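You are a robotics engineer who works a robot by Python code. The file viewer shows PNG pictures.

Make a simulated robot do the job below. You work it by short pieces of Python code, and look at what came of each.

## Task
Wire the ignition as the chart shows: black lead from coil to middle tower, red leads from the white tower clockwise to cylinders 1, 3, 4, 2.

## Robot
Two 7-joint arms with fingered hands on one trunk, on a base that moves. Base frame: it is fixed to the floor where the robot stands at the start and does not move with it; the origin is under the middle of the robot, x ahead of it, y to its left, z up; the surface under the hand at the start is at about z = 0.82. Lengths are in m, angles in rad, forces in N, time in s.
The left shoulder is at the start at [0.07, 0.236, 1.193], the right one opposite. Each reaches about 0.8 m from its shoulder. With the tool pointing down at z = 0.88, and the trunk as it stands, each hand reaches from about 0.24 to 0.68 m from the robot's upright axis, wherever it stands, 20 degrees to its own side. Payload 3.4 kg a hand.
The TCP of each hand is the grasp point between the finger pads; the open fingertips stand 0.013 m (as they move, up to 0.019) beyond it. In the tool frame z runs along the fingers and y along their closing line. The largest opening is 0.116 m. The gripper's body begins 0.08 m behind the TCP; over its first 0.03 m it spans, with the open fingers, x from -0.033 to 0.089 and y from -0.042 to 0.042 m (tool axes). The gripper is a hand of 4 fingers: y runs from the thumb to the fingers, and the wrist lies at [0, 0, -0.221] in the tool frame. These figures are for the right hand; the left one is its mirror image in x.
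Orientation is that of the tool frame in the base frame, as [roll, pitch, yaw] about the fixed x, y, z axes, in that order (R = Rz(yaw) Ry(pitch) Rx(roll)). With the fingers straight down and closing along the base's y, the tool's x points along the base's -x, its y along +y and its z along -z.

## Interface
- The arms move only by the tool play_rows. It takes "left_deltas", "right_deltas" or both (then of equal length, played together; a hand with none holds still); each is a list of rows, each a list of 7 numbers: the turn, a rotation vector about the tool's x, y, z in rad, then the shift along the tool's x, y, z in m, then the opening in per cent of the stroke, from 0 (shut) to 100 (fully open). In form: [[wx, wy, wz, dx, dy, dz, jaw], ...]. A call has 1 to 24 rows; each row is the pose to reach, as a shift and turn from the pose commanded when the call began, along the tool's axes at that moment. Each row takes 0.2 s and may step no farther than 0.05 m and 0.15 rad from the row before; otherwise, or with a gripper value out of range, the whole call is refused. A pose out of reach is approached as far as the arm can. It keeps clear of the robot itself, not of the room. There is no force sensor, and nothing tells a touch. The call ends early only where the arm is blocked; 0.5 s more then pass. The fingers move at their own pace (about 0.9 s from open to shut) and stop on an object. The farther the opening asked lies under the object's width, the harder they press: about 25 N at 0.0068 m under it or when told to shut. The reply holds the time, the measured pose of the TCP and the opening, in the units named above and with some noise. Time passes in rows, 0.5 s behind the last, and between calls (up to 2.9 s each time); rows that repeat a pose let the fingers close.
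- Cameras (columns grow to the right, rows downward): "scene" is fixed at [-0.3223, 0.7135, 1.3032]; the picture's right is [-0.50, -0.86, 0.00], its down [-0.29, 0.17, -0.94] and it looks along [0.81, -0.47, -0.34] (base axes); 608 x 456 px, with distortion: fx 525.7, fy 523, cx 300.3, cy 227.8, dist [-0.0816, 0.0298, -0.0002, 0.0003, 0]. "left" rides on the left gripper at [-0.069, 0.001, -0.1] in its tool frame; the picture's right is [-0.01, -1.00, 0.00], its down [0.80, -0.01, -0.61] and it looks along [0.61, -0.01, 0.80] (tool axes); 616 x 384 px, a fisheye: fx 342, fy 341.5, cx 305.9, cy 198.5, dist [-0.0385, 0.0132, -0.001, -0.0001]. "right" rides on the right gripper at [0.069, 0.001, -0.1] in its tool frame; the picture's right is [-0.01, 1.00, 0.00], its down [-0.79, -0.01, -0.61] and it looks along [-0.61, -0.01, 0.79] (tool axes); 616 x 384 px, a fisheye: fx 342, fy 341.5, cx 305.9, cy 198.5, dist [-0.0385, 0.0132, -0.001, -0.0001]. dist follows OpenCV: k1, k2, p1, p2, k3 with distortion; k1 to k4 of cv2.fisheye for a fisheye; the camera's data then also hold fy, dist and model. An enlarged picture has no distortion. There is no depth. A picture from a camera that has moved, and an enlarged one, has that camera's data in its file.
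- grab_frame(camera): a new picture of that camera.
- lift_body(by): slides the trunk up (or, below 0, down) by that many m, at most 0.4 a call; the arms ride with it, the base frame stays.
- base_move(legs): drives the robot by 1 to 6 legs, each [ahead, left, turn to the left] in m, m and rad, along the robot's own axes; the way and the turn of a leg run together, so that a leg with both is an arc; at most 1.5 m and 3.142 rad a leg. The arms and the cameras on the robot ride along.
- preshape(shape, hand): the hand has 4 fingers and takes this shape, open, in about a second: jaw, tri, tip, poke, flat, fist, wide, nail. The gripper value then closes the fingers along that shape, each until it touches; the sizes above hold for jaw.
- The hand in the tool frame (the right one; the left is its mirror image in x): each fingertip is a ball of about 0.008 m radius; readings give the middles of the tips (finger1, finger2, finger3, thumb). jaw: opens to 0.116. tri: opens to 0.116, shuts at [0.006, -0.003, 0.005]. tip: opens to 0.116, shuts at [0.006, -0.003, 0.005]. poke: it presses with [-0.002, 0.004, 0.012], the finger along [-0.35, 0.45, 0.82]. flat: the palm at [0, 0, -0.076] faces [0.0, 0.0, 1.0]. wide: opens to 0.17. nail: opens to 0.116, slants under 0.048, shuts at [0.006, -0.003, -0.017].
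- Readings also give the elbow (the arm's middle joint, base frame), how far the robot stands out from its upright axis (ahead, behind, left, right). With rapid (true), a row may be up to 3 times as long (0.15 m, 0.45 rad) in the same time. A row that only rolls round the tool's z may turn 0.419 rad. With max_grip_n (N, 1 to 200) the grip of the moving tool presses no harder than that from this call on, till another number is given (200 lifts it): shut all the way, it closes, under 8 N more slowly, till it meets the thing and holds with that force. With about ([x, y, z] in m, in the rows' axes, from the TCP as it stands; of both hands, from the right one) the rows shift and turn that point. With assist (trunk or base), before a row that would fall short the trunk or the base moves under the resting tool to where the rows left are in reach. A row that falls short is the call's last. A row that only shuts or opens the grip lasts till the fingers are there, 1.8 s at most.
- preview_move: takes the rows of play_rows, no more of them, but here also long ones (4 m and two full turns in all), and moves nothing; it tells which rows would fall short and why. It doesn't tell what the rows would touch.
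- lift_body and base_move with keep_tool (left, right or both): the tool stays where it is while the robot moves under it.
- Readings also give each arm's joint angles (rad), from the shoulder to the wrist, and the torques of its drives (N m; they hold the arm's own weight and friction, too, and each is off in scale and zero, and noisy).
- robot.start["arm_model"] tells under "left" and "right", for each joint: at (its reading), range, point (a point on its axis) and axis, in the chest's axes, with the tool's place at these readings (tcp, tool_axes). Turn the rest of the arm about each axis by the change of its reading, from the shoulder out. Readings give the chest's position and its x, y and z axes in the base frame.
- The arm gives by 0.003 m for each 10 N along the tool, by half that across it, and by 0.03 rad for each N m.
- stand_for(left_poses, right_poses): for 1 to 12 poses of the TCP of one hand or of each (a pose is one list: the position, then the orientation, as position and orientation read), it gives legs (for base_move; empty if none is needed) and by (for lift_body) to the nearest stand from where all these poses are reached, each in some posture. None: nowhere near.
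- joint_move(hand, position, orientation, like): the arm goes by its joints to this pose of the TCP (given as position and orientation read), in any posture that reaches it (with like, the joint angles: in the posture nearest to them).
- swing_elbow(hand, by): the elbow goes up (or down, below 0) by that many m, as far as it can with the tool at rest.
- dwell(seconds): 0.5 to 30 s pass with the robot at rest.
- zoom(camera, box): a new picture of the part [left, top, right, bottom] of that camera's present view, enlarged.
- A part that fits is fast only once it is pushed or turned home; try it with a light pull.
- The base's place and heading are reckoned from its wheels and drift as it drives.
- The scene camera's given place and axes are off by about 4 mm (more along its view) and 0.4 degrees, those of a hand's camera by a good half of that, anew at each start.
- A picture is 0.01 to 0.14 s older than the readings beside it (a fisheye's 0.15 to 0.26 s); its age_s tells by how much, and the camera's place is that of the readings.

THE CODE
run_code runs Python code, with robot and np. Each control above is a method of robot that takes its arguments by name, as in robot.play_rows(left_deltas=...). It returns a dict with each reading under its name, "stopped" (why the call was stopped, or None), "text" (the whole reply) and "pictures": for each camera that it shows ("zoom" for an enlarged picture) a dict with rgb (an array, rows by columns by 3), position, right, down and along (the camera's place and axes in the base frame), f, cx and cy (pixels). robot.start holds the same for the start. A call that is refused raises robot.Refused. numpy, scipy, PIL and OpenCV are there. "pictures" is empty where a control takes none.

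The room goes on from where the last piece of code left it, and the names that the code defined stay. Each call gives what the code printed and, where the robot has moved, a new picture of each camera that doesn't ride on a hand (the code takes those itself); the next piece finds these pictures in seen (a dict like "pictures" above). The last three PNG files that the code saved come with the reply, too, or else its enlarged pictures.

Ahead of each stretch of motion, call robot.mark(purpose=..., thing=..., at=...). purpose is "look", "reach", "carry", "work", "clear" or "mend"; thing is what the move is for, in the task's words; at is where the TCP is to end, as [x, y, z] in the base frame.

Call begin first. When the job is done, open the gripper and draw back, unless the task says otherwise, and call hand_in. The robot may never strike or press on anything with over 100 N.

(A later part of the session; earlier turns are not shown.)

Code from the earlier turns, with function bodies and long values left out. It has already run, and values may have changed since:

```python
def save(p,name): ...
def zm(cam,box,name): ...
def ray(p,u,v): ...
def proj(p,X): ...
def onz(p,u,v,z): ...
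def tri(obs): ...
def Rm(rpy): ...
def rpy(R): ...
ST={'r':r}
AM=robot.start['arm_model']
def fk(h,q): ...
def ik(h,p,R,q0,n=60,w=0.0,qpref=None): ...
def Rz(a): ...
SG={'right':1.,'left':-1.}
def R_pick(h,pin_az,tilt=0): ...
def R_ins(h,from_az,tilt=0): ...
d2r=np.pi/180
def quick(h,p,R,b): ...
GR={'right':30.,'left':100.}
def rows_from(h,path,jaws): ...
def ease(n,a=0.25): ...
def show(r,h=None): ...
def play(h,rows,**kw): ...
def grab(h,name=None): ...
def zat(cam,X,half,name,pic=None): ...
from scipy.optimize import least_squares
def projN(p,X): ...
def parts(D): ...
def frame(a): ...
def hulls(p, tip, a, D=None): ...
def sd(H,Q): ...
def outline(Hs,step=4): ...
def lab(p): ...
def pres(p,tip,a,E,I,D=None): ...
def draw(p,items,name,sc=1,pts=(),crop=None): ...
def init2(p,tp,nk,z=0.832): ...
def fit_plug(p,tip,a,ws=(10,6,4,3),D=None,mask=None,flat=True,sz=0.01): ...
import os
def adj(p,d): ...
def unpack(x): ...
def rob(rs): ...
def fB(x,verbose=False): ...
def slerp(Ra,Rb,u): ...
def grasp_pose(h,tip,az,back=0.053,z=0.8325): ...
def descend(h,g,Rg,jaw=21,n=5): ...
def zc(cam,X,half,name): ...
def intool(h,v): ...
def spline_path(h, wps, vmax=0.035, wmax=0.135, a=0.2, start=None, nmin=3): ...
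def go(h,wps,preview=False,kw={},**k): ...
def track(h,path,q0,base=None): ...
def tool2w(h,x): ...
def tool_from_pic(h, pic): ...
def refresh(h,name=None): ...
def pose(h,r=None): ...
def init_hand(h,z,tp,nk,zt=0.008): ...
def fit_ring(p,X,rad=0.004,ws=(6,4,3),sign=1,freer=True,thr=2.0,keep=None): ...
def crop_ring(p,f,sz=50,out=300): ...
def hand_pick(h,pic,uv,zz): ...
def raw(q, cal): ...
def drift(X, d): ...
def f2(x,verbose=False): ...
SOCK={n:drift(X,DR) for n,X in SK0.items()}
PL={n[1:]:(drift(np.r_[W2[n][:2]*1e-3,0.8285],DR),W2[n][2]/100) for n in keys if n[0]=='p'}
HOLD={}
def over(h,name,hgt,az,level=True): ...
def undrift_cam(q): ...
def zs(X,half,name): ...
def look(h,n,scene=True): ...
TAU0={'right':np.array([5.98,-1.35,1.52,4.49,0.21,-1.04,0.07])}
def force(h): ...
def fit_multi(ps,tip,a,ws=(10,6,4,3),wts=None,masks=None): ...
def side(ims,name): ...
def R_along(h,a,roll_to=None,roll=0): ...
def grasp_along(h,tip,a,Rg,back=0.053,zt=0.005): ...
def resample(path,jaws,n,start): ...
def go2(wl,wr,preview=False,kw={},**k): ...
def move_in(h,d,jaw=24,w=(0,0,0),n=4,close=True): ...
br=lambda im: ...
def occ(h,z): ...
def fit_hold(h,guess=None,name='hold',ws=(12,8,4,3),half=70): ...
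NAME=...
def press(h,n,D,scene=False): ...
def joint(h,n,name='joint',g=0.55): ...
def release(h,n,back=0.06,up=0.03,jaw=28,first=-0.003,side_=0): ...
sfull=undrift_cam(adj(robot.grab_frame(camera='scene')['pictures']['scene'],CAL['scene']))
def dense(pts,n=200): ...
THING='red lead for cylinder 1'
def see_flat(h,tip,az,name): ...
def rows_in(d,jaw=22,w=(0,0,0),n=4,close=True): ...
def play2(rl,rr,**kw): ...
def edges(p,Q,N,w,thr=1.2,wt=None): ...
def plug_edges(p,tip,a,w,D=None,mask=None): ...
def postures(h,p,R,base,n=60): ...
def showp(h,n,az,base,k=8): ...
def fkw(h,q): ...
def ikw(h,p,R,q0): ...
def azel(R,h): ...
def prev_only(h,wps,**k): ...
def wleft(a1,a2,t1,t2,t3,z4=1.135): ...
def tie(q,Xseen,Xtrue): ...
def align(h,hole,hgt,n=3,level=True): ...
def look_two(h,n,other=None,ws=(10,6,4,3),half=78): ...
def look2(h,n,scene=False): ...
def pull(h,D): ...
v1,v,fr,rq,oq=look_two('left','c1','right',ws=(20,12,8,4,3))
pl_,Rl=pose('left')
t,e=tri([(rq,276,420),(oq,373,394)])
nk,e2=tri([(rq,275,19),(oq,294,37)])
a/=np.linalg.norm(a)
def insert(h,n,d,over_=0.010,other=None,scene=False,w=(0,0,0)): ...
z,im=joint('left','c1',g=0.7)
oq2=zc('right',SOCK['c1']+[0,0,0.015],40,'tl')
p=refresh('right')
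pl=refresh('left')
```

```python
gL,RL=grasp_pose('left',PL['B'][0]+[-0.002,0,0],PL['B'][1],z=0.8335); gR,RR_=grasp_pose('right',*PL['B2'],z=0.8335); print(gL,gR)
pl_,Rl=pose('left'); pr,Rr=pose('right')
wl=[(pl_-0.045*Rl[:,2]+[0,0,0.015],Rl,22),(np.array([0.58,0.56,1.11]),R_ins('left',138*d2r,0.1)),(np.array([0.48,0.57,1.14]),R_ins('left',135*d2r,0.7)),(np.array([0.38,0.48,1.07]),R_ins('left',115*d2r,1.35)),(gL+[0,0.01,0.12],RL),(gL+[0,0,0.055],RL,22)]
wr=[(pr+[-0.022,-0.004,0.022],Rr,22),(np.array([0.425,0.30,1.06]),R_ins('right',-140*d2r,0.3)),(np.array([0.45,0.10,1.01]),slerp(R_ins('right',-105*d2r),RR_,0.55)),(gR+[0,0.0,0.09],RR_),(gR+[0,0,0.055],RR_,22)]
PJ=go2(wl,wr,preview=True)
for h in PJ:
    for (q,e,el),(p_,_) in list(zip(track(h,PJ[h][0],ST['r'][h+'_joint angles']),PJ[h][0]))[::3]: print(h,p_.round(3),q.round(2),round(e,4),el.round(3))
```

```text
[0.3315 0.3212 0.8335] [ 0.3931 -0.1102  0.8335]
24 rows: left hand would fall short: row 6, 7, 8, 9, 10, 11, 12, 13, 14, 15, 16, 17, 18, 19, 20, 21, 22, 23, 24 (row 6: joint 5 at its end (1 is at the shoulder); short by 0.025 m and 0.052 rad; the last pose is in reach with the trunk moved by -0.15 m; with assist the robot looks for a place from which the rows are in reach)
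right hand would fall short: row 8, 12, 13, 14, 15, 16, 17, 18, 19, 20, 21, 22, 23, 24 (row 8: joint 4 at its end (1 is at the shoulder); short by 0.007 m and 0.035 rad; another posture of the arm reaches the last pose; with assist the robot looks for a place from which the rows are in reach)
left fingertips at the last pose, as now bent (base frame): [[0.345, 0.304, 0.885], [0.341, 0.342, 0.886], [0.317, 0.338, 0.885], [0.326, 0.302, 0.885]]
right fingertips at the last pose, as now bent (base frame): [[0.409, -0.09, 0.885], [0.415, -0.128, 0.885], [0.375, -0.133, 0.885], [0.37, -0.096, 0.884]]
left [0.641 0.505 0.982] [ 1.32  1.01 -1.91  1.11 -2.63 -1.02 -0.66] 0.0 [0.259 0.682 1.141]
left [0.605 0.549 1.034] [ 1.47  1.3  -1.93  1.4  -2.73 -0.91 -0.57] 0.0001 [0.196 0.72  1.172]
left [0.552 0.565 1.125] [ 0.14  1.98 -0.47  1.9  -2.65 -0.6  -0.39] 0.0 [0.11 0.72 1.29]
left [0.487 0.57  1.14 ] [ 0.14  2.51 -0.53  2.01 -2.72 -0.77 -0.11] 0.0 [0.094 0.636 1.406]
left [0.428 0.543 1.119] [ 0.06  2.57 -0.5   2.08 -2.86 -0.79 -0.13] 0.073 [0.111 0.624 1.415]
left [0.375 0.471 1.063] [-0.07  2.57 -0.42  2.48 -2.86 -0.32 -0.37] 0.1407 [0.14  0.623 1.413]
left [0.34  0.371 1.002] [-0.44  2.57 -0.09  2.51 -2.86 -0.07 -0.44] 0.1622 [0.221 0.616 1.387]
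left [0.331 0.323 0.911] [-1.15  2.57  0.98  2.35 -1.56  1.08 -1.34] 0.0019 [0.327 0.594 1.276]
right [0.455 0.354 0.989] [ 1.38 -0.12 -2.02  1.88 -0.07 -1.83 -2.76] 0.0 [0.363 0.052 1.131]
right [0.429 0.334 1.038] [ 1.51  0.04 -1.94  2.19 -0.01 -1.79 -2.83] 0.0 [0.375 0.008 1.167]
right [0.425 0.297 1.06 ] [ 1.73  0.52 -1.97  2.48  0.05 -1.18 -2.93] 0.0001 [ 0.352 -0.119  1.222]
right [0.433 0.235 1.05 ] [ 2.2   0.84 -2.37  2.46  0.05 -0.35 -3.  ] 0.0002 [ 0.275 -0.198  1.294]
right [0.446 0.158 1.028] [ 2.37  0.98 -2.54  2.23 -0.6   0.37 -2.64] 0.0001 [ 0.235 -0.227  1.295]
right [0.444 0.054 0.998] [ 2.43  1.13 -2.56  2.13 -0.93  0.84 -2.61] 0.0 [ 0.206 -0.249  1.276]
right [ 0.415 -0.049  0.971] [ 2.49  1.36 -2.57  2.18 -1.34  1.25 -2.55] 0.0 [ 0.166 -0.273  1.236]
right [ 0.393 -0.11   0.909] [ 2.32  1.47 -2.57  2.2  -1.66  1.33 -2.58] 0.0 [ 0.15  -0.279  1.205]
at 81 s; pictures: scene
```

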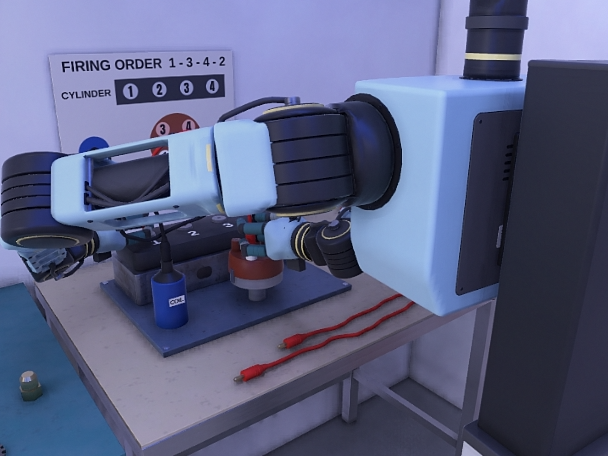

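```python
from scipy.interpolate import BSpline
def fkv(h,Q):
    m=AM[h]; n=len(Q); R=np.tile(np.eye(3),(n,1,1)); t=np.zeros((n,3)); pts=[]
    for i in range(7):
        a=np.array(m['axis'][i]);a=a/np.linalg.norm(a); p=np.array(m['point'][i]); pts.append(R@p+t)
        K=np.array([[0,-a[2],a[1]],[a[2],0,-a[0]],[-a[1],a[0],0]]); d=(Q[:,i]-m['at'][i])[:,None,None]
        Ri=np.eye(3)+np.sin(d)*K+(1-np.cos(d))*(K@K); t=np.einsum('nij,nj->ni',R,p-Ri@p)+t; R=R@Ri
    U,_,Vt=np.linalg.svd(np.array(m['tool_axes']).T)
    rr=ST['r']; C=np.array(rr['chest axes']).T; c=np.array(rr['chest position'])
    return (R@np.array(m['tcp'])+t)@C.T+c, C@R@(U@Vt), np.stack(pts,1)@C.T+c
def hand_spheres(h,hold):
    S=[(sx*0.019,sy*y,z,r) for sx in(1,-1) for sy in(1,-1) for y,z,r in((0.018,0.005,0.01),(0.035,-0.015,0.011),(0.05,-0.035,0.013),(0.04,-0.06,0.013))]
    S+=[(0,0.012,-0.10,0.038),(0,-0.012,-0.10,0.038),(0.072,0,-0.105,0.022),(0.045,0,-0.11,0.015),(-0.035,0,-0.11,0.017),(0,0,-0.15,0.034),(0,0,-0.18,0.036),(0,0,-0.221,0.058)]
    if hold: S+=[(-0.048,0,0.007,0.008)]
    S=np.array(S); S[:,0]*=SG[h]; return S
def arch(a,b,top=0.15,n=25):
    A=SOCK[a]+[0,0,0.042];Bq=SOCK[b]+[0,0,0.042]; t=np.linspace(0,np.pi,n)
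    return A+np.outer((1-np.cos(t))/2,Bq-A)+np.outer(np.sin(t)**0.8,[0,0,top])
CAB={'K':dense([[0.496,0.33,0.99],[0.497,0.338,1.025],[0.499,0.37,1.035],[0.50,0.42,1.02],[0.50,0.48,0.995],[0.495,0.53,0.988],[0.485,0.565,1.005],[0.484,0.574,1.04],[0.486,0.555,1.07],[0.488,0.525,1.065],[0.489,0.506,1.023],[0.488,0.50,0.99]],40),'1':arch('white','c1',0.16)}
PLUGGED=['mid','coil','white','c1']
EX=(SOCK['c1']-SOCK['c4'])/np.linalg.norm(SOCK['c1']-SOCK['c4']); EY=np.array([EX[1],-EX[0],0]); EC=(SOCK['c1']+SOCK['c4'])/2
def sdf_solid(X):
    def box(d): return np.linalg.norm(np.maximum(d,0),axis=-1)+np.minimum(d.max(-1),0)
    Y=X-EC; out=[X[...,2]-0.82, box(np.stack([np.abs(Y@EX)-0.172,np.abs(Y@EY)-0.048,X[...,2]-0.94],-1)), 0.19-Y@EY]
    for n,r_,top in(('mid',0.051,0.95),('coil',0.03,0.925),('coil',0.01,0.95)):
        out.append(box(np.stack([np.linalg.norm(X[...,:2]-SOCK[n][:2],axis=-1)-r_,X[...,2]-top],-1)))
    for n in PLUGGED: out.append(box(np.stack([np.linalg.norm(X[...,:2]-SOCK[n][:2],axis=-1)-0.0085,X[...,2]-SOCK[n][2]-0.04],-1)))
    return np.min(out,0)
from scipy.spatial import cKDTree
def body(h,Q,hold):
    P,R,pts=fkv(h,Q); S=hand_spheres(h,hold); X=P[:,None]+np.einsum('nij,kj->nki',R,S[:,:3]); rad=list(S[:,3])
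    fa=np.stack([pts[:,3]+(pts[:,5]-pts[:,3])*u for u in(0,0.25,0.5,0.75)],1); rad+=[0.065,0.05,0.045,0.045]
    return P,R,pts,np.concatenate([X,fa],1),np.array(rad)
def plan(h,q0,goal,qg,hold=False,cabs=None,via=(),mc=0.025,ms=0.02,nc=7,N=28,qmid=None,extra=None,wori=1.0):
    rg=np.array(AM[h]['range']); kn=np.r_[[0]*3,np.linspace(0,1,nc-2),[1]*3]; u=np.linspace(0,1,N)
    Bm=BSpline.design_matrix(np.clip(u,0,1-1e-9),kn,3).toarray(); q0=np.array(q0,float); qg=np.array(qg,float)
    gv=np.array([kn[i+1:i+4].mean() for i in range(nc)])
    C0=np.array([q0+(qg-q0)*t for t in gv]) if qmid is None else np.array([[np.interp(t,[0,.5,1],[a,b,c]) for a,b,c in zip(q0,qmid,qg)] for t in gv])
    cabs=list(CAB) if cabs is None else cabs
    tree=cKDTree(np.concatenate([dense(CAB[k],150) for k in cabs])) if cabs else None
    ramp=np.clip(np.minimum(u,1-u)/0.15,0.1,1)[:,None]; rr=ST['r']; Cc=np.array(rr['chest axes']).T; cc=np.array(rr['chest position'])
    def f(x,rep=False):
        Q=Bm@np.r_[q0[None],x.reshape(-1,7)]; P,R,pts,X,rad=body(h,Q,hold)
        ds=sdf_solid(X)-rad; dc=(tree.query(X.reshape(-1,3))[0].reshape(X.shape[:2])-rad-0.004) if tree else ds+1
        Y=np.abs((X-cc)@Cc-[0.0,0,-0.04])-[0.12,0.15,0.15]; dch=np.linalg.norm(np.maximum(Y,0),axis=-1)+np.minimum(Y.max(-1),0)-rad
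        if rep: return Q,P,R,ds.min(1),dc.min(1),pts
        out=[np.diff(Q,axis=0).ravel()*1.0,np.diff(P,axis=0).ravel()*8,np.diff(R,axis=0).ravel()*1.6*wori,np.diff(P,2,axis=0).ravel()*30,np.diff(Q,2,axis=0).ravel()*3,
             (P[-1]-goal[0])*300,(R[-1]-goal[1]).ravel()*30,
             np.maximum(0,ms*ramp-ds).ravel()*60,np.maximum(0,mc*ramp-dc).ravel()*40,np.maximum(0,0.02-dch).ravel()*20,
             np.maximum(0,np.maximum(rg[:,0]+0.12*ramp-Q,Q-rg[:,1]+0.12*ramp)).ravel()*8,np.maximum(0,pts[:,3,2]-cc[2]-0.02)*3]
        for t,p_,R_,w in via:
            i=int(round(t*(N-1)))
            if p_ is not None: out.append((P[i]-p_)*30*w)
            if R_ is not None: out.append((R[i]-R_).ravel()*3*w)
        if extra: out.append(extra(u,Q,P,R))
        return np.concatenate(out)
    o=least_squares(f,C0[1:].ravel(),max_nfev=60); Q,P,R,ds,dc,pts=f(o.x,True)
    print(h,'cost',round(o.cost,2),'clear solid',ds.min().round(3),'cable',dc.min().round(3),'end err',np.linalg.norm(P[-1]-goal[0]).round(4))
    return dict(Q=Q,P=P,R=R,ds=ds,dc=dc,el=pts[:,3],h=h)
def showplan(pn,k=4):
    for i in list(range(0,len(pn['Q']),k))+[-1]: print('  ',pn['P'][i].round(3),azel(pn['R'][i],pn['h']),pn['Q'][i].round(2),pn['el'][i].round(2),pn['ds'][i].round(3),pn['dc'][i].round(3))
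def towps(pn,first,last,k=3):
    # blend the model's small error out at both ends
    N=len(pn['P']); e0=first-pn['P'][0]; e1=last[0]-pn['P'][-1]
    w=[(pn['P'][i]+e0*(1-i/(N-1))+e1*i/(N-1),pn['R'][i]) for i in range(k,N-2,k)]
    return w+[last]
pL1=pl_-0.04*Rl[:,2]+[0,0,0.012]; qL1,_=ikw('left',pL1,Rl,ST['r']['left_joint angles'])
pnL=plan('left',qL1,(gL+[0,0,0.10],RL),[1.35,0.75,-1.55,2.3,-1.8,1.55,-1.5],qmid=[1.5,1.3,-1.7,1.8,-2.2,0.3,-1.1]); showplan(pnL)
pR1=pr+[-0.02,-0.004,0.022]; qR1,_=ikw('right',pR1,Rr,ST['r']['right_joint angles'])
pnR=plan('right',qR1,(gR+[0,0,0.10],RR_),[1.8,1.3,-2.0,2.1,-1.6,1.35,-2.6]); showplan(pnR)
wl=[(pL1,Rl,22)]+towps(pnL,pL1,(gL+[0,0,0.10],RL))+[(gL+[0,0,0.055],RL,22)]
wr=[(pR1,Rr,22)]+towps(pnR,pR1,(gR+[0,0,0.10],RR_))+[(gR+[0,0,0.055],RR_,22)]
PJ=go2(wl,wr,preview=True)
```

```text
left cost 10.14 clear solid 0.015 cable -0.009 end err 0.0001
   [0.622 0.533 0.994] (-57, 0, 0) [ 1.35  1.11 -1.93  1.16 -2.67 -1.06 -0.63] [0.24 0.7  1.15] 0.024 0.033
   [0.63  0.567 0.989] (-40, -8, 12) [ 1.55  1.28 -2.09  1.46 -2.52 -0.64 -0.97] [0.2  0.72 1.18] 0.02 0.04
   [0.626 0.602 0.983] (-24, -17, 26) [ 1.74  1.42 -2.2   1.69 -2.34 -0.22 -1.38] [0.16 0.73 1.19] 0.045 0.036
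   [0.616 0.625 0.981] (-12, -30, 40) [ 1.89  1.48 -2.22  1.83 -2.18  0.23 -1.79] [0.15 0.73 1.19] 0.055 0.032
   [0.627 0.6   0.978] (2, -49, 35) [ 1.94  1.23 -2.15  1.78 -2.01  0.76 -1.81] [0.21 0.71 1.22] 0.034 0.023
   [0.568 0.487 0.976] (16, -68, 20) [ 1.87  0.96 -1.96  1.87 -1.82  1.24 -1.51] [0.27 0.67 1.23] 0.017 -0.003
   [0.382 0.395 0.973] (-8, -84, 5) [ 1.74  1.04 -1.73  2.39 -1.63  1.46 -1.29] [0.26 0.69 1.21] 0.046 0.047
   [0.331 0.321 0.934] (-35, -90, 0) [ 1.66  0.71 -1.79  2.36 -1.64  1.41 -1.36] [0.32 0.62 1.21] 0.053 0.076
right cost 1.15 clear solid 0.011 cable 0.012 end err 0.0
   [0.439 0.35  1.007] (12, -8, 1) [ 1.4  -0.12 -1.99  1.96 -0.05 -1.9  -2.78] [0.36 0.05 1.14] 0.011 0.012
   [0.431 0.284 0.975] (31, -13, 3) [ 1.48  0.34 -2.17  2.31 -0.3  -1.49 -2.82] [ 0.37 -0.08  1.15] 0.019 0.046
   [0.434 0.226 0.948] (44, -18, 5) [ 1.59  0.74 -2.34  2.39 -0.55 -0.96 -2.83] [ 0.32 -0.18  1.18] 0.048 0.097
   [0.441 0.164 0.926] (56, -25, 7) [ 1.72  1.08 -2.43  2.31 -0.79 -0.35 -2.79] [ 0.25 -0.24  1.19] 0.075 0.153
   [0.438 0.095 0.915] (67, -36, 8) [ 1.87  1.31 -2.44  2.22 -1.03  0.22 -2.71] [ 0.19 -0.27  1.2 ] 0.064 0.222
   [0.429 0.021 0.914] (73, -54, 8) [ 2.02  1.44 -2.39  2.17 -1.26  0.72 -2.61] [ 0.16 -0.28  1.2 ] 0.067 0.29
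   [ 0.41  -0.054  0.923] (77, -74, 5) [ 2.12  1.49 -2.34  2.18 -1.48  1.15 -2.58] [ 0.15 -0.28  1.2 ] 0.082 0.33
   [ 0.393 -0.11   0.933] (87, -90, 0) [ 2.17  1.52 -2.32  2.21 -1.63  1.43 -2.59] [ 0.14 -0.28  1.2 ] 0.098 0.359
34 rows: every row is in reach
left fingertips at the last pose, as now bent (base frame): [[0.345, 0.304, 0.885], [0.341, 0.342, 0.886], [0.317, 0.338, 0.885], [0.326, 0.302, 0.885]]
right fingertips at the last pose, as now bent (base frame): [[0.409, -0.09, 0.885], [0.415, -0.128, 0.885], [0.375, -0.133, 0.885], [0.37, -0.096, 0.884]]
at 81 s; pictures: scene
```

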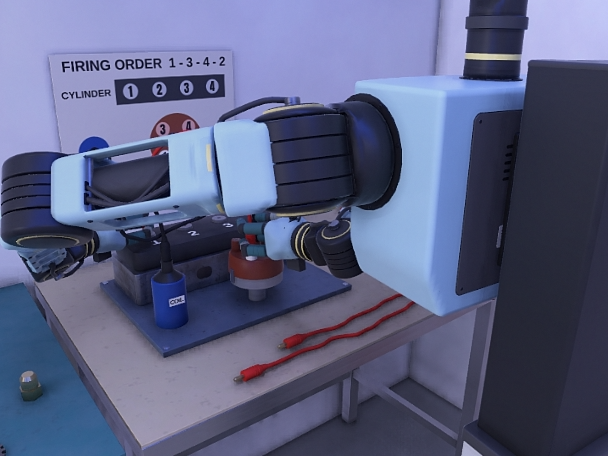

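```python
def plan(h,q0,goal,qg,hold=False,cabs=None,via=(),mc=0.03,ms=0.025,nc=8,N=36,qmid=None,extra=None,wori=1.0,keepvia=0.0):
    rg=np.array(AM[h]['range']); kn=np.r_[[0]*3,np.linspace(0,1,nc-2),[1]*3]; u=np.linspace(0,1,N)
    Bm=BSpline.design_matrix(np.clip(u,0,1-1e-9),kn,3).toarray(); q0=np.array(q0,float); qg=np.array(qg,float)
    gv=np.array([kn[i+1:i+4].mean() for i in range(nc)])
    C0=np.array([q0+(qg-q0)*t for t in gv]) if qmid is None else np.array([[np.interp(t,[0,.5,1],[a,b,c]) for a,b,c in zip(q0,qmid,qg)] for t in gv])
    cabs=list(CAB) if cabs is None else cabs
    tree=cKDTree(np.concatenate([dense(CAB[k],150) for k in cabs])) if cabs else None
    ramp=np.clip(np.minimum(u,1-u)/0.15,0.1,1)[:,None]; rr=ST['r']; Cc=np.array(rr['chest axes']).T; cc=np.array(rr['chest position']); Wt=dict(ob=0.0,via=3.0)
    def f(x,rep=False):
        Q=Bm@np.r_[q0[None],x.reshape(-1,7)]; P,R,pts,X,rad=body(h,Q,hold)
        ds=sdf_solid(X)-rad; dc=(tree.query(X.reshape(-1,3))[0].reshape(X.shape[:2])-rad-0.004) if tree else ds+1
        Y=np.abs((X-cc)@Cc-[0.0,0,-0.04])-[0.12,0.15,0.15]; dch=np.linalg.norm(np.maximum(Y,0),axis=-1)+np.minimum(Y.max(-1),0)-rad
        if rep: return Q,P,R,ds.min(1),dc.min(1),pts
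        out=[np.diff(Q,axis=0).ravel()*1.0,np.diff(P,axis=0).ravel()*10,np.diff(R,axis=0).ravel()*1.8*wori,np.diff(P,2,axis=0).ravel()*40,np.diff(Q,2,axis=0).ravel()*3,
             (P[-1]-goal[0])*300,(R[-1]-goal[1]).ravel()*30,
             np.maximum(0,ms*ramp-ds).ravel()*60*Wt['ob'],np.maximum(0,mc*ramp-dc).ravel()*50*Wt['ob'],np.maximum(0,0.02-dch).ravel()*20,
             np.maximum(0,np.maximum(rg[:,0]+0.12*ramp-Q,Q-rg[:,1]+0.12*ramp)).ravel()*8,np.maximum(0,pts[:,3,2]-cc[2]-0.02)*3]
        for t,p_,R_,w in via:
            i=int(round(t*(N-1)))
            if p_ is not None: out.append((P[i]-p_)*30*w*Wt['via'])
            if R_ is not None: out.append((R[i]-R_).ravel()*3*w*Wt['via'])
        if extra: out.append(extra(u,Q,P,R))
        return np.concatenate(out)
    x=C0[1:].ravel()
    for ob,vw,nf in((0,3,15),(1,1,20),(1,keepvia,40)):
        Wt.update(ob=ob,via=vw); o=least_squares(f,x,max_nfev=nf); x=o.x
    Q,P,R,ds,dc,pts=f(x,True)
    print(h,'cost',round(o.cost,2),'clear solid',ds.min().round(3),'cable',dc.min().round(3),'end err',np.linalg.norm(P[-1]-goal[0]).round(4))
    return dict(Q=Q,P=P,R=R,ds=ds,dc=dc,el=pts[:,3],h=h)
pnL=plan('left',qL1,(gL+[0,0,0.10],RL),[1.35,0.75,-1.55,2.3,-1.8,1.55,-1.5],qmid=[1.5,1.3,-1.7,1.8,-2.2,0.3,-1.1],via=[(0.25,np.array([0.60,0.58,1.10]),None,1),(0.55,np.array([0.47,0.60,1.13]),None,1),(0.8,np.array([0.36,0.48,1.05]),None,1)]); showplan(pnL)
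pnR=plan('right',qR1,(gR+[0,0,0.10],RR_),[1.8,1.3,-2.0,2.1,-1.6,1.35,-2.6],via=[(0.4,np.array([0.43,0.2,1.0]),None,1)],keepvia=0.5); showplan(pnR,6)
wl=[(pL1,Rl,22)]+towps(pnL,pL1,(gL+[0,0,0.10],RL),4)+[(gL+[0,0,0.055],RL,22)]
wr=[(pR1,Rr,22)]+towps(pnR,pR1,(gR+[0,0,0.10],RR_),4)+[(gR+[0,0,0.055],RR_,22)]
PJ=go2(wl,wr,preview=True)
```

```text
left cost 1.33 clear solid 0.024 cable 0.025 end err 0.0
   [0.622 0.533 0.994] (-57, 0, 0) [ 1.35  1.11 -1.93  1.16 -2.67 -1.06 -0.63] [0.24 0.7  1.15] 0.024 0.033
   [0.643 0.545 1.047] (-38, -2, 5) [ 1.49  1.32 -1.89  1.57 -2.48 -0.54 -0.87] [0.19 0.72 1.18] 0.042 0.026
   [0.638 0.547 1.091] (-25, -9, 11) [ 1.59  1.46 -1.79  1.87 -2.22 -0.04 -1.17] [0.16 0.73 1.19] 0.081 0.029
   [0.6   0.531 1.113] (-22, -21, 14) [ 1.66  1.55 -1.66  2.09 -1.93  0.39 -1.45] [0.13 0.74 1.19] 0.103 0.03
   [0.546 0.501 1.114] (-27, -34, 16) [ 1.72  1.58 -1.55  2.21 -1.68  0.75 -1.67] [0.12 0.74 1.2 ] 0.098 0.037
   [0.493 0.468 1.101] (-35, -48, 14) [ 1.75  1.54 -1.49  2.28 -1.51  1.03 -1.77] [0.14 0.74 1.2 ] 0.084 0.03
   [0.444 0.433 1.072] (-45, -61, 10) [ 1.73  1.42 -1.46  2.33 -1.44  1.24 -1.77] [0.17 0.73 1.21] 0.076 0.041
   [0.401 0.395 1.03 ] (-56, -73, 5) [ 1.67  1.24 -1.49  2.38 -1.47  1.37 -1.68] [0.21 0.71 1.21] 0.051 0.036
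   [0.362 0.353 0.977] (-66, -83, 1) [ 1.6   0.97 -1.59  2.39 -1.58  1.45 -1.51] [0.28 0.67 1.2 ] 0.04 0.038
   [0.332 0.321 0.934] (-86, -90, 0) [ 1.54  0.73 -1.68  2.36 -1.69  1.5  -1.37] [0.32 0.62 1.18] 0.053 0.076
right cost 1.14 clear solid 0.011 cable 0.012 end err 0.0
   [0.439 0.35  1.007] (12, -8, 1) [ 1.4  -0.12 -1.99  1.96 -0.05 -1.9  -2.78] [0.36 0.05 1.14] 0.011 0.012
   [0.443 0.29  1.001] (37, -10, 3) [ 1.58  0.41 -2.18  2.33 -0.36 -1.32 -2.78] [ 0.36 -0.09  1.18] 0.025 0.037
   [0.44  0.226 0.997] (56, -16, 5) [ 1.79  0.91 -2.35  2.4  -0.68 -0.56 -2.72] [ 0.29 -0.21  1.21] 0.062 0.093
   [0.431 0.147 0.982] (68, -29, 8) [ 1.99  1.26 -2.43  2.34 -0.96  0.14 -2.62] [ 0.2  -0.26  1.22] 0.128 0.164
   [0.422 0.06  0.959] (74, -48, 8) [ 2.15  1.43 -2.42  2.27 -1.2   0.7  -2.54] [ 0.16 -0.28  1.21] 0.111 0.246
   [ 0.408 -0.032  0.943] (77, -71, 5) [ 2.24  1.49 -2.4   2.23 -1.42  1.14 -2.54] [ 0.15 -0.28  1.2 ] 0.101 0.319
   [ 0.393 -0.11   0.934] (87, -90, 0) [ 2.26  1.51 -2.41  2.21 -1.63  1.43 -2.59] [ 0.14 -0.28  1.2 ] 0.098 0.359
23 rows: every row is in reach
left fingertips at the last pose, as now bent (base frame): [[0.345, 0.304, 0.885], [0.341, 0.342, 0.886], [0.317, 0.338, 0.885], [0.326, 0.302, 0.885]]
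right fingertips at the last pose, as now bent (base frame): [[0.409, -0.09, 0.885], [0.415, -0.128, 0.885], [0.375, -0.133, 0.885], [0.37, -0.096, 0.884]]
at 81 s; pictures: scene
```

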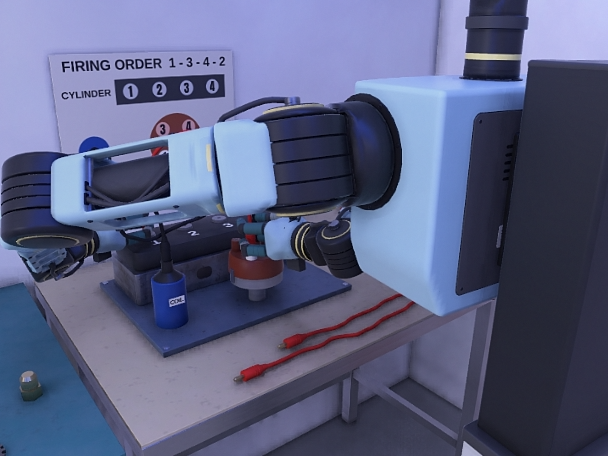

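```python
pnL=plan('left',qL1,(gL+[0,0,0.10],RL),[1.35,0.75,-1.55,2.3,-1.8,1.55,-1.5],qmid=[1.5,1.3,-1.7,1.8,-2.2,0.3,-1.1],via=[(0.25,np.array([0.62,0.57,1.10]),None,1),(0.52,np.array([0.49,0.54,1.13]),None,1),(0.8,np.array([0.37,0.42,1.03]),None,0.5)],keepvia=0.6); showplan(pnL)
wl=[(pL1,Rl,22)]+towps(pnL,pL1,(gL+[0,0,0.10],RL),4)+[(gL+[0,0,0.055],RL,22)]
GR['left']=22
PJ=go2(wl,wr,preview=True)
```

```text
left cost 1.54 clear solid 0.024 cable 0.029 end err 0.0
   [0.622 0.533 0.994] (-57, 0, 0) [ 1.35  1.11 -1.93  1.16 -2.67 -1.06 -0.63] [0.24 0.7  1.15] 0.024 0.033
   [0.639 0.554 1.045] (-38, -2, 4) [ 1.49  1.33 -1.91  1.55 -2.49 -0.59 -0.84] [0.19 0.72 1.17] 0.047 0.035
   [0.63  0.568 1.091] (-24, -8, 8) [ 1.61  1.51 -1.83  1.87 -2.25 -0.1  -1.11] [0.14 0.74 1.19] 0.092 0.029
   [0.586 0.563 1.123] (-18, -18, 12) [ 1.7   1.66 -1.69  2.13 -1.98  0.37 -1.37] [0.1  0.74 1.19] 0.112 0.035
   [0.525 0.544 1.135] (-19, -32, 15) [ 1.79  1.75 -1.56  2.29 -1.72  0.78 -1.57] [0.08 0.74 1.19] 0.117 0.034
   [0.469 0.515 1.125] (-25, -46, 14) [ 1.85  1.72 -1.48  2.37 -1.52  1.11 -1.66] [0.09 0.74 1.19] 0.108 0.03
   [0.426 0.469 1.086] (-35, -62, 9) [ 1.84  1.55 -1.49  2.39 -1.43  1.33 -1.66] [0.13 0.74 1.2 ] 0.088 0.045
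   [0.391 0.416 1.031] (-52, -77, 3) [ 1.77  1.27 -1.56  2.4  -1.44  1.44 -1.59] [0.2  0.72 1.21] 0.069 0.061
   [0.358 0.362 0.976] (-69, -86, 0) [ 1.68  0.97 -1.67  2.39 -1.55  1.45 -1.46] [0.28 0.67 1.21] 0.042 0.042
   [0.332 0.321 0.934] (-92, -90, 0) [ 1.61  0.72 -1.75  2.36 -1.66  1.45 -1.37] [0.32 0.62 1.2 ] 0.053 0.076
24 rows: left hand would fall short: row 8 (row 8: the arm can't take that pose from this posture; short by 0.014 m and 0.07 rad; the last pose is in reach with the trunk moved by -0.15 m; with assist the robot looks for a place from which the rows are in reach)
left fingertips at the last pose, as now bent (base frame): [[0.345, 0.304, 0.885], [0.341, 0.342, 0.886], [0.317, 0.338, 0.885], [0.326, 0.302, 0.885]]
right fingertips at the last pose, as now bent (base frame): [[0.409, -0.09, 0.885], [0.415, -0.128, 0.885], [0.375, -0.133, 0.885], [0.37, -0.096, 0.884]]
at 81 s; pictures: scene
```

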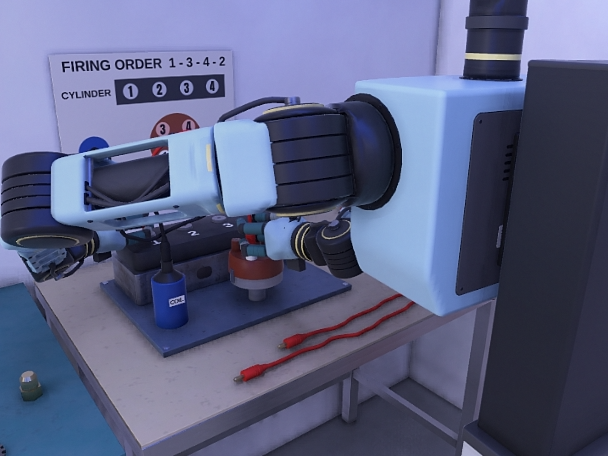

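```python
robot.mark(purpose='clear',thing=THING,at=pL1.tolist())
dl=Rl.T@(pL1-pl_); dr=Rr.T@(pR1-pr); ul=Rl.T@np.array([0,0,1.])
rl=[[0,0,0,*(-0.003*ul),12],[0,0,0,*(-0.003*ul),22],[0,0,0,*(dl*0.25),22],[0,0,0,*(dl*0.7),22],[0,0,0,*dl,22]]
rr_=[[0,0,0,0,0,-0.002,20],[0,0,0,*(dr*[0.1,0.2,0.3]),20],[0,0,0,*(dr*[0.35,0.5,0.6]),20],[0,0,0,*(dr*0.8),20],[0,0,0,*dr,20]]
r=play2([list(map(float,x)) for x in rl],[list(map(float,x)) for x in rr_])
p=refresh('right'); pl=refresh('left'); side([pl['rgb'],p['rgb']],'both')
def prev2(wl,wr,**k):
    import io,contextlib
    b=io.StringIO()
    with contextlib.redirect_stdout(b): PJ=go2(wl,wr,preview=True,**k)
    t=b.getvalue(); return 'every row' in t, ' | '.join(x[:170] for x in t.split('\n') if 'fingertips' not in x), PJ
pL1=pose('left')[0]; pR1=pose('right')[0]
wr=towps(pnR,pR1,(gR+[0,0,0.10],RR_),4)+[(gR+[0,0,0.055],RR_,22)]
for kv in(0.35,0.15,0.0):
    pnL=plan('left',r['left_joint angles'],(gL+[0,0,0.10],RL),[1.35,0.75,-1.55,2.3,-1.8,1.55,-1.5],qmid=[1.5,1.3,-1.7,1.8,-2.2,0.3,-1.1],via=[(0.25,np.array([0.63,0.56,1.10]),None,1),(0.52,np.array([0.50,0.53,1.13]),None,1),(0.8,np.array([0.37,0.42,1.03]),None,0.5)],keepvia=kv)
    wl=towps(pnL,pL1,(gL+[0,0,0.10],RL),4)+[(gL+[0,0,0.055],RL,22)]
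    ok,t,PJ=prev2(wl,wr); print(kv,t)
    if ok: break
showplan(pnL)
```

```text
left cost 1.42 clear solid 0.027 cable 0.027 end err 0.0
0.35 22 rows: every row is in reach | 
   [0.62  0.534 0.999] (-57, 0, 0) [ 1.35  1.12 -1.92  1.18 -2.67 -1.05 -0.63] [0.24 0.7  1.15] 0.03 0.034
   [0.639 0.545 1.048] (-40, -2, 6) [ 1.5   1.31 -1.91  1.54 -2.53 -0.6  -0.84] [0.19 0.72 1.18] 0.044 0.028
   [0.637 0.553 1.091] (-27, -7, 11) [ 1.62  1.46 -1.85  1.83 -2.32 -0.14 -1.09] [0.15 0.73 1.19] 0.084 0.029
   [0.6   0.547 1.118] (-20, -17, 16) [ 1.71  1.59 -1.74  2.09 -2.08  0.32 -1.35] [0.12 0.74 1.19] 0.106 0.035
   [0.544 0.524 1.127] (-20, -30, 20) [ 1.79  1.66 -1.62  2.27 -1.84  0.72 -1.56] [0.1  0.74 1.19] 0.107 0.034
   [0.492 0.491 1.119] (-24, -43, 19) [ 1.85  1.62 -1.54  2.36 -1.65  1.03 -1.66] [0.11 0.74 1.2 ] 0.097 0.031
   [0.448 0.448 1.083] (-31, -59, 14) [ 1.84  1.46 -1.54  2.39 -1.54  1.25 -1.66] [0.15 0.73 1.21] 0.081 0.041
   [0.407 0.402 1.032] (-40, -73, 8) [ 1.78  1.22 -1.59  2.39 -1.53  1.39 -1.58] [0.22 0.71 1.22] 0.053 0.04
   [0.365 0.356 0.976] (-48, -84, 3) [ 1.68  0.95 -1.67  2.39 -1.59  1.43 -1.46] [0.28 0.67 1.21] 0.037 0.036
   [0.332 0.321 0.934] (-56, -90, 0) [ 1.6   0.72 -1.75  2.36 -1.66  1.45 -1.37] [0.32 0.62 1.2 ] 0.053 0.076
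at 83 s; pictures: scene, both.png
```

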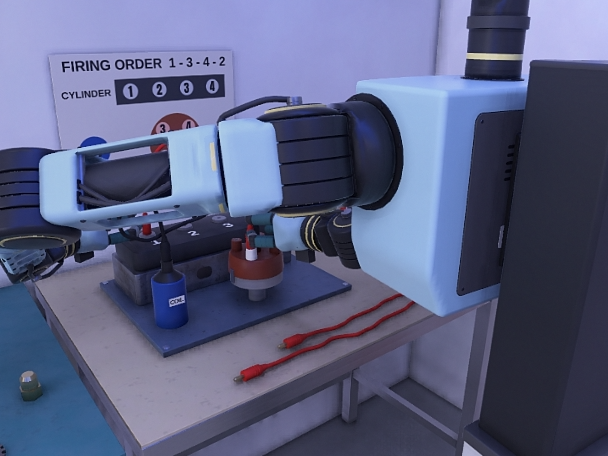

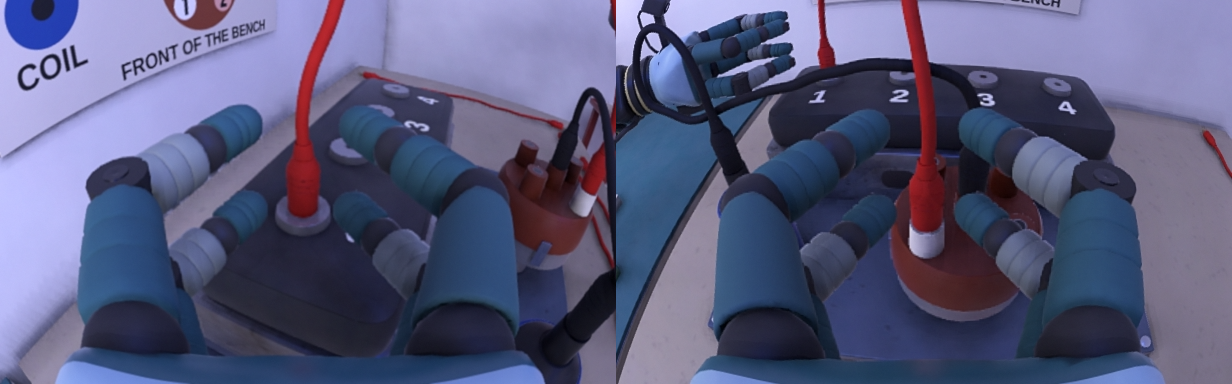

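```python
THING='red lead for cylinder 3'
robot.mark(purpose='reach',thing=THING,at=gL.tolist())
r=go2(wl,wr); show(r,'right'); show(r,'left')
p=refresh('right'); pl=refresh('left')
zL,vL=see_flat('left',PL['B'][0]+[-0.002,0,0],PL['B'][1],'tl'); zR,vR=see_flat('right',*PL['B2'],'tr')
side([draw(zL,[vL],None),draw(zR,[vR],None)],'fit'); side([pl['rgb'],p['rgb']],'both')
```

```text
stopped : None
time : 89.5
right_position : [0.3938, -0.1095, 0.888]
right_orientation : [3.139, -0.002, 1.713]
right_finger_gap : 0.0257
right_shape : tip
right_fingertips : [[0.0185, 0.0199, 0.004], [-0.0192, 0.0195, 0.0034], [-0.0183, -0.0208, 0.0038], [0.0189, -0.0204, 0.0052]]
right_joint angles : [1.712, 1.487, -2.016, 2.187, -1.742, 1.312, -2.56]
right_joint torques : [5.05, -0.68, 4.37, -0.62, 0.23, -0.02, 0.04]
right_elbow : [0.1519, -0.2841, 1.1911]
right joints allow a turn about the tool's z of : [5.411, -0.349]
robot x, y, heading : [0.0299, 0.2246, 0.008]
chest position : [0.0325, 0.2234, 1.1965]
stopped : None
time : 89.5
left_position : [0.3307, 0.3221, 0.8885]
left_orientation : [3.14, 0.005, 1.707]
left_finger_gap : 0.0256
left_shape : jaw
left_fingertips : [[-0.0186, 0.0205, 0.005], [0.0193, 0.0203, 0.0042], [0.019, -0.0211, 0.0052], [-0.018, -0.0209, 0.0052]]
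left_joint angles : [1.923, 0.565, -2.208, 2.339, -1.663, 1.045, -1.307]
left_joint torques : [9.56, 0.34, 3.6, -0.31, 0.1, -0.08, -0.03]
left_elbow : [0.33, 0.5901, 1.2647]
left joints allow a turn about the tool's z of : [1.571, -4.363]
robot x, y, heading : [0.0299, 0.2246, 0.008]
chest position : [0.0325, 0.2234, 1.1965]
left [0.3231 0.3742 0.8282] 97.8 0.57 tool (array([51.5, -0.3, 62.2]), array([ 1.   , -0.001,  0.005]))
right [ 0.4016 -0.161   0.8278] -82.0 0.53 tool (array([-53.5,  -1.2,  59.2]), array([-1.   , -0.005, -0.002]))
at 89 s; pictures: scene, fit.png, both.png
```

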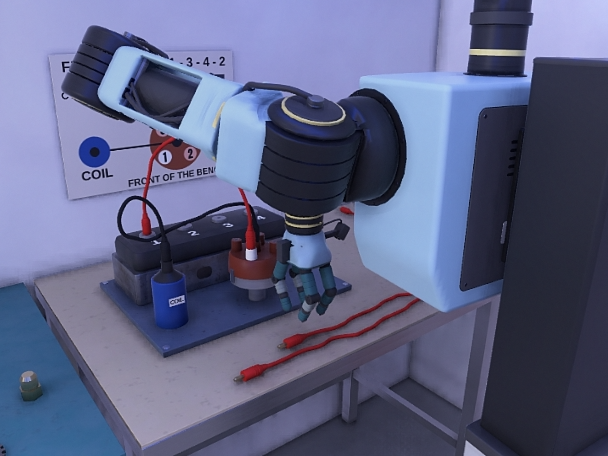

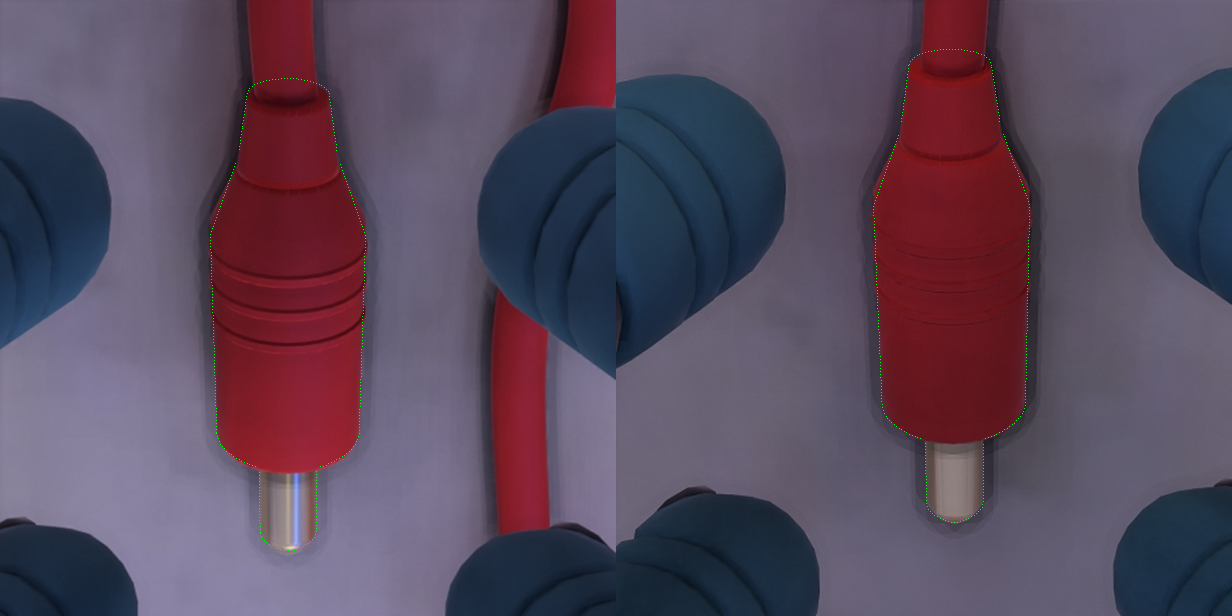

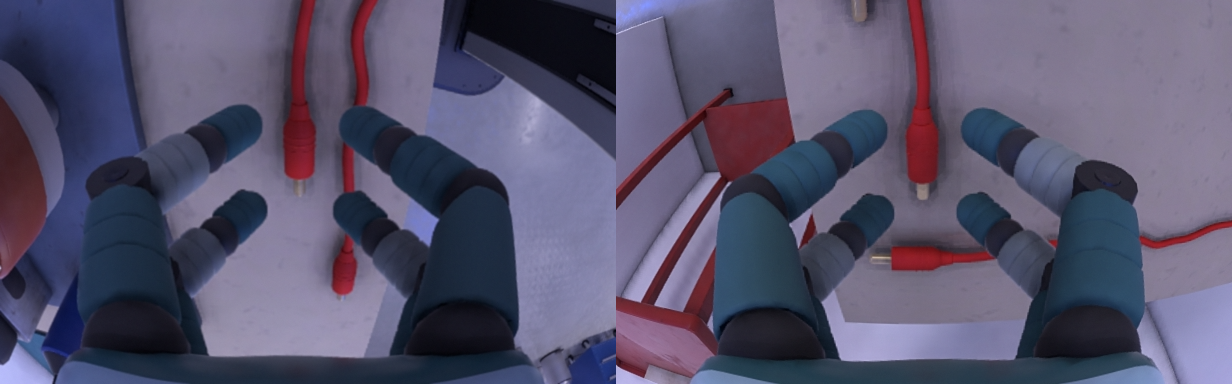

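```python
r=play2(rows_in([-0.0022,-0.0003,0.0572],jaw=19),rows_in([0.0002,-0.0012,0.0552],jaw=22),max_grip_n=10)
for h in('left','right'): print(r[h+'_position'],r[h+'_fingertips'])
zL,vL=fit_hold('left',(np.array([0.0535,-0.001,0.0055]),np.array([1,0,0.])),ws=(20,12,8,4,3)); zR,vR=fit_hold('right',(np.array([-0.0535,0,0.0055]),np.array([-1,0,0.])),ws=(20,12,8,4,3))
side([draw(zL,[vL],None),draw(zR,[vR],None)],'hold'); p=refresh('right'); pl=refresh('left'); side([pl['rgb'],p['rgb']],'both')
zs(np.array([0.55,0.42,1.05]),110,'sK1');
```

```text
[0.3303, 0.3195, 0.8353] [[-0.0189, 0.0111, 0.0057], [0.0184, 0.0161, 0.0053], [0.0189, -0.0166, 0.0042], [-0.0179, -0.0092, 0.0057]]
[0.3921, -0.1101, 0.8346] [[0.0193, 0.0118, 0.0051], [-0.0188, 0.0165, 0.0049], [-0.0187, -0.0156, 0.0047], [0.0177, -0.0078, 0.0053]]
hold [55.  -1.6  6. ] [ 1.     0.002 -0.03 ] tip [0.3212 0.3741 0.8281] axis [-0.1334  0.9908  0.0228] res 0.47 279
hold [-52.1  -1.    5.7] [-0.999 -0.03  -0.011] tip [ 0.398  -0.1617  0.8298] axis [ 0.1143 -0.9934  0.0057] res 0.46 262
at 92 s; pictures: scene, hold.png, both.png, sK1.png
```

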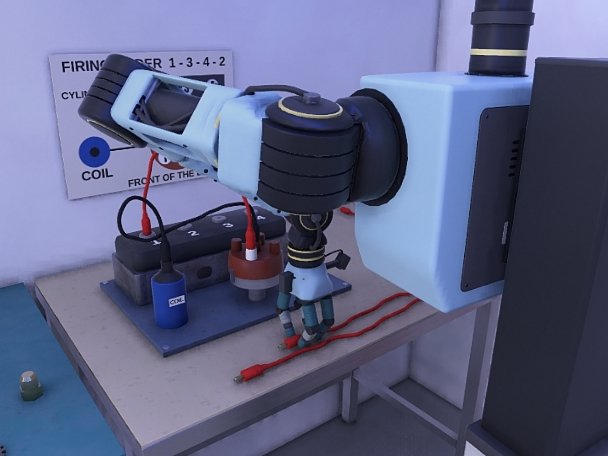

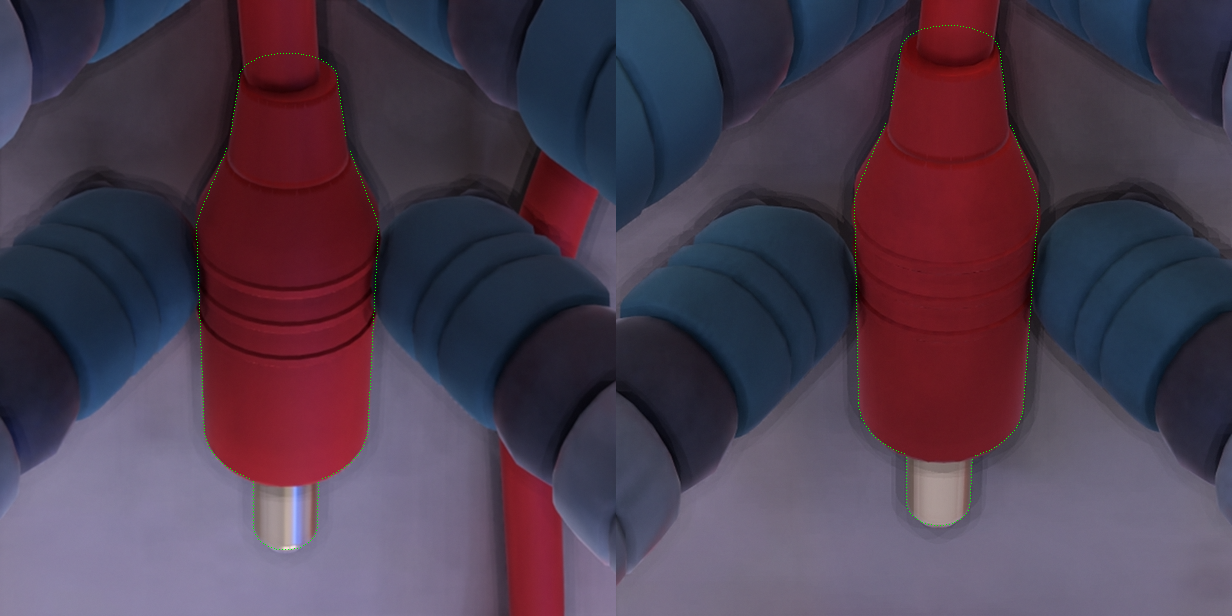

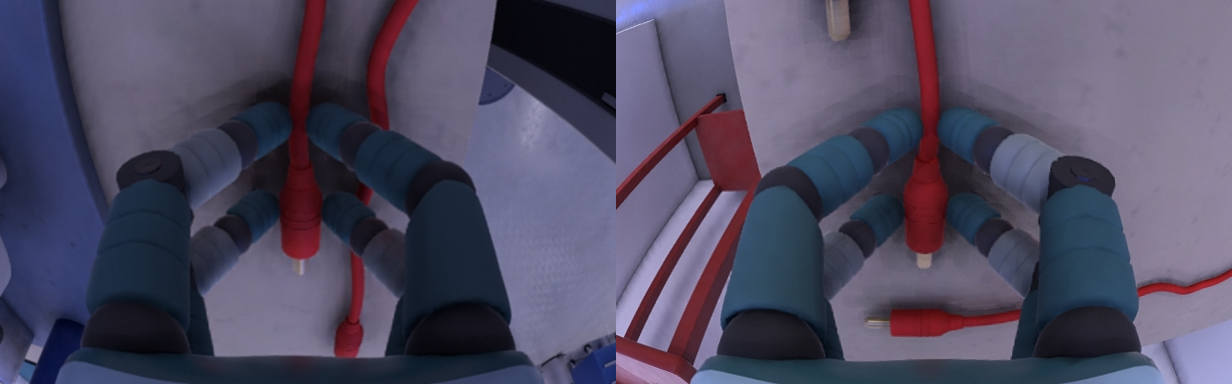

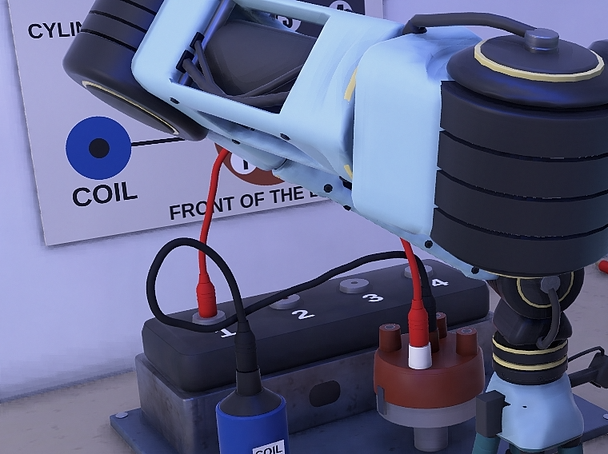

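```python
def on_plane(pic,uv,A,B):
    n=np.cross(B-A,[0,0,1.]); o_,d_=ray(pic,*uv); return o_+d_*((A-o_)@n)/(d_@n)
for uv in[(146,200),(151,160),(170,139),(243,192)]: print(on_plane(sfull,uv,SOCK['white'],SOCK['c1']).round(3))
CAB['1']=arch('white','c1',0.155)
HOLD['left']=(np.array([0.055,-0.0016,0.007]),np.array([1,0,0.]));HOLD['right']=(np.array([-0.052,-0.001,0.007]),np.array([-1,0,0.]))
gl,Rgl=over('left','t3',0.010,70,False); gr,Rgr=over('right','c3',0.010,-124,False); print(gl,gr)
Pa=np.array([0.54,0.26,1.205])
pl_,Rl=pose('left'); pr,Rr=pose('right')
qa,e=ikw('left',Pa,Rgl,[1.6,0.8,-2.0,1.2,-2.7,-1.6,-0.5]); print(qa.round(2),e)
qf,e=ikw('left',gl-[0,0,0.037],Rgl,[1.42,0.53,-2.25,0.79,-2.77,-1.74,-0.62]); print(qf.round(2),e)
pL1=pl_+[0,-0.003,0.06]; qL1,_=ikw('left',pL1,Rl,ST['r']['left_joint angles'])
pnL=plan('left',qL1,(Pa,Rgl),qa,hold=True,qmid=[1.9,1.0,-2.1,2.0,-2.1,0.0,-0.9],via=[(0.25,np.array([0.42,0.29,1.08]),None,1),(0.55,np.array([0.60,0.31,1.21]),None,1)]); showplan(pnL,3)
```

```text
[0.644 0.489 1.013]
[0.628 0.476 1.093]
[0.592 0.448 1.135]
[0.478 0.359 1.052]
[0.5219 0.3646 1.0151] [0.6669 0.327  1.0067]
[ 1.83  0.56 -2.02  1.12 -2.78 -1.44 -0.18] 3.0493438760987623e-05
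[ 1.4   0.52 -2.25  0.74 -2.77 -1.77 -0.62] 1.0012986581763928e-05
left cost 1.09 clear solid 0.025 cable 0.013 end err 0.0
   [0.33  0.317 0.895] (-64, -90, 0) [ 1.92  0.55 -2.19  2.32 -1.64  1.05 -1.32] [0.33 0.58 1.27] 0.053 0.088
   [0.348 0.291 0.91 ] (-73, -77, 2) [ 1.83  0.72 -2.09  2.35 -1.76  0.97 -1.33] [0.31 0.62 1.24] 0.04 0.077
   [0.366 0.266 0.929] (-71, -65, 3) [ 1.77  0.82 -2.03  2.38 -1.87  0.84 -1.31] [0.3  0.64 1.23] 0.028 0.066
   [0.384 0.246 0.952] (-70, -53, 4) [ 1.75  0.9  -2.02  2.39 -1.98  0.66 -1.27] [0.28 0.66 1.22] 0.026 0.06
   [0.4   0.231 0.98 ] (-69, -42, 4) [ 1.76  0.95 -2.05  2.39 -2.1   0.47 -1.19] [0.27 0.67 1.22] 0.037 0.056
   [0.414 0.221 1.013] (-70, -30, 4) [ 1.78  1.   -2.07  2.38 -2.24  0.27 -1.08] [0.26 0.68 1.22] 0.057 0.05
   [0.427 0.217 1.051] (-71, -20, 4) [ 1.8   1.05 -2.08  2.35 -2.39  0.07 -0.94] [0.25 0.68 1.22] 0.071 0.043
   [0.439 0.22  1.091] (-74, -12, 3) [ 1.83  1.07 -2.08  2.29 -2.52 -0.12 -0.78] [0.25 0.69 1.22] 0.087 0.036
   [0.453 0.227 1.134] (-78, -5, 2) [ 1.9   1.07 -2.07  2.2  -2.62 -0.32 -0.61] [0.24 0.69 1.23] 0.107 0.033
   [0.47  0.236 1.174] (-84, -1, 1) [ 1.95  1.03 -2.06  2.05 -2.69 -0.55 -0.44] [0.25 0.68 1.25] 0.134 0.034
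   [0.492 0.247 1.2  ] (-92, 1, 1) [ 1.95  0.92 -2.04  1.8  -2.75 -0.83 -0.31] [0.27 0.66 1.25] 0.152 0.028
   [0.52  0.256 1.208] (-103, 0, 1) [ 1.87  0.74 -1.99  1.44 -2.81 -1.17 -0.2 ] [0.31 0.62 1.25] 0.172 0.014
   [0.54  0.26  1.205] (-110, 0, 0) [ 1.79  0.57 -1.95  1.12 -2.84 -1.43 -0.15] [0.34 0.59 1.24] 0.165 0.015
at 92 s; pictures: none, as the robot has not moved
```

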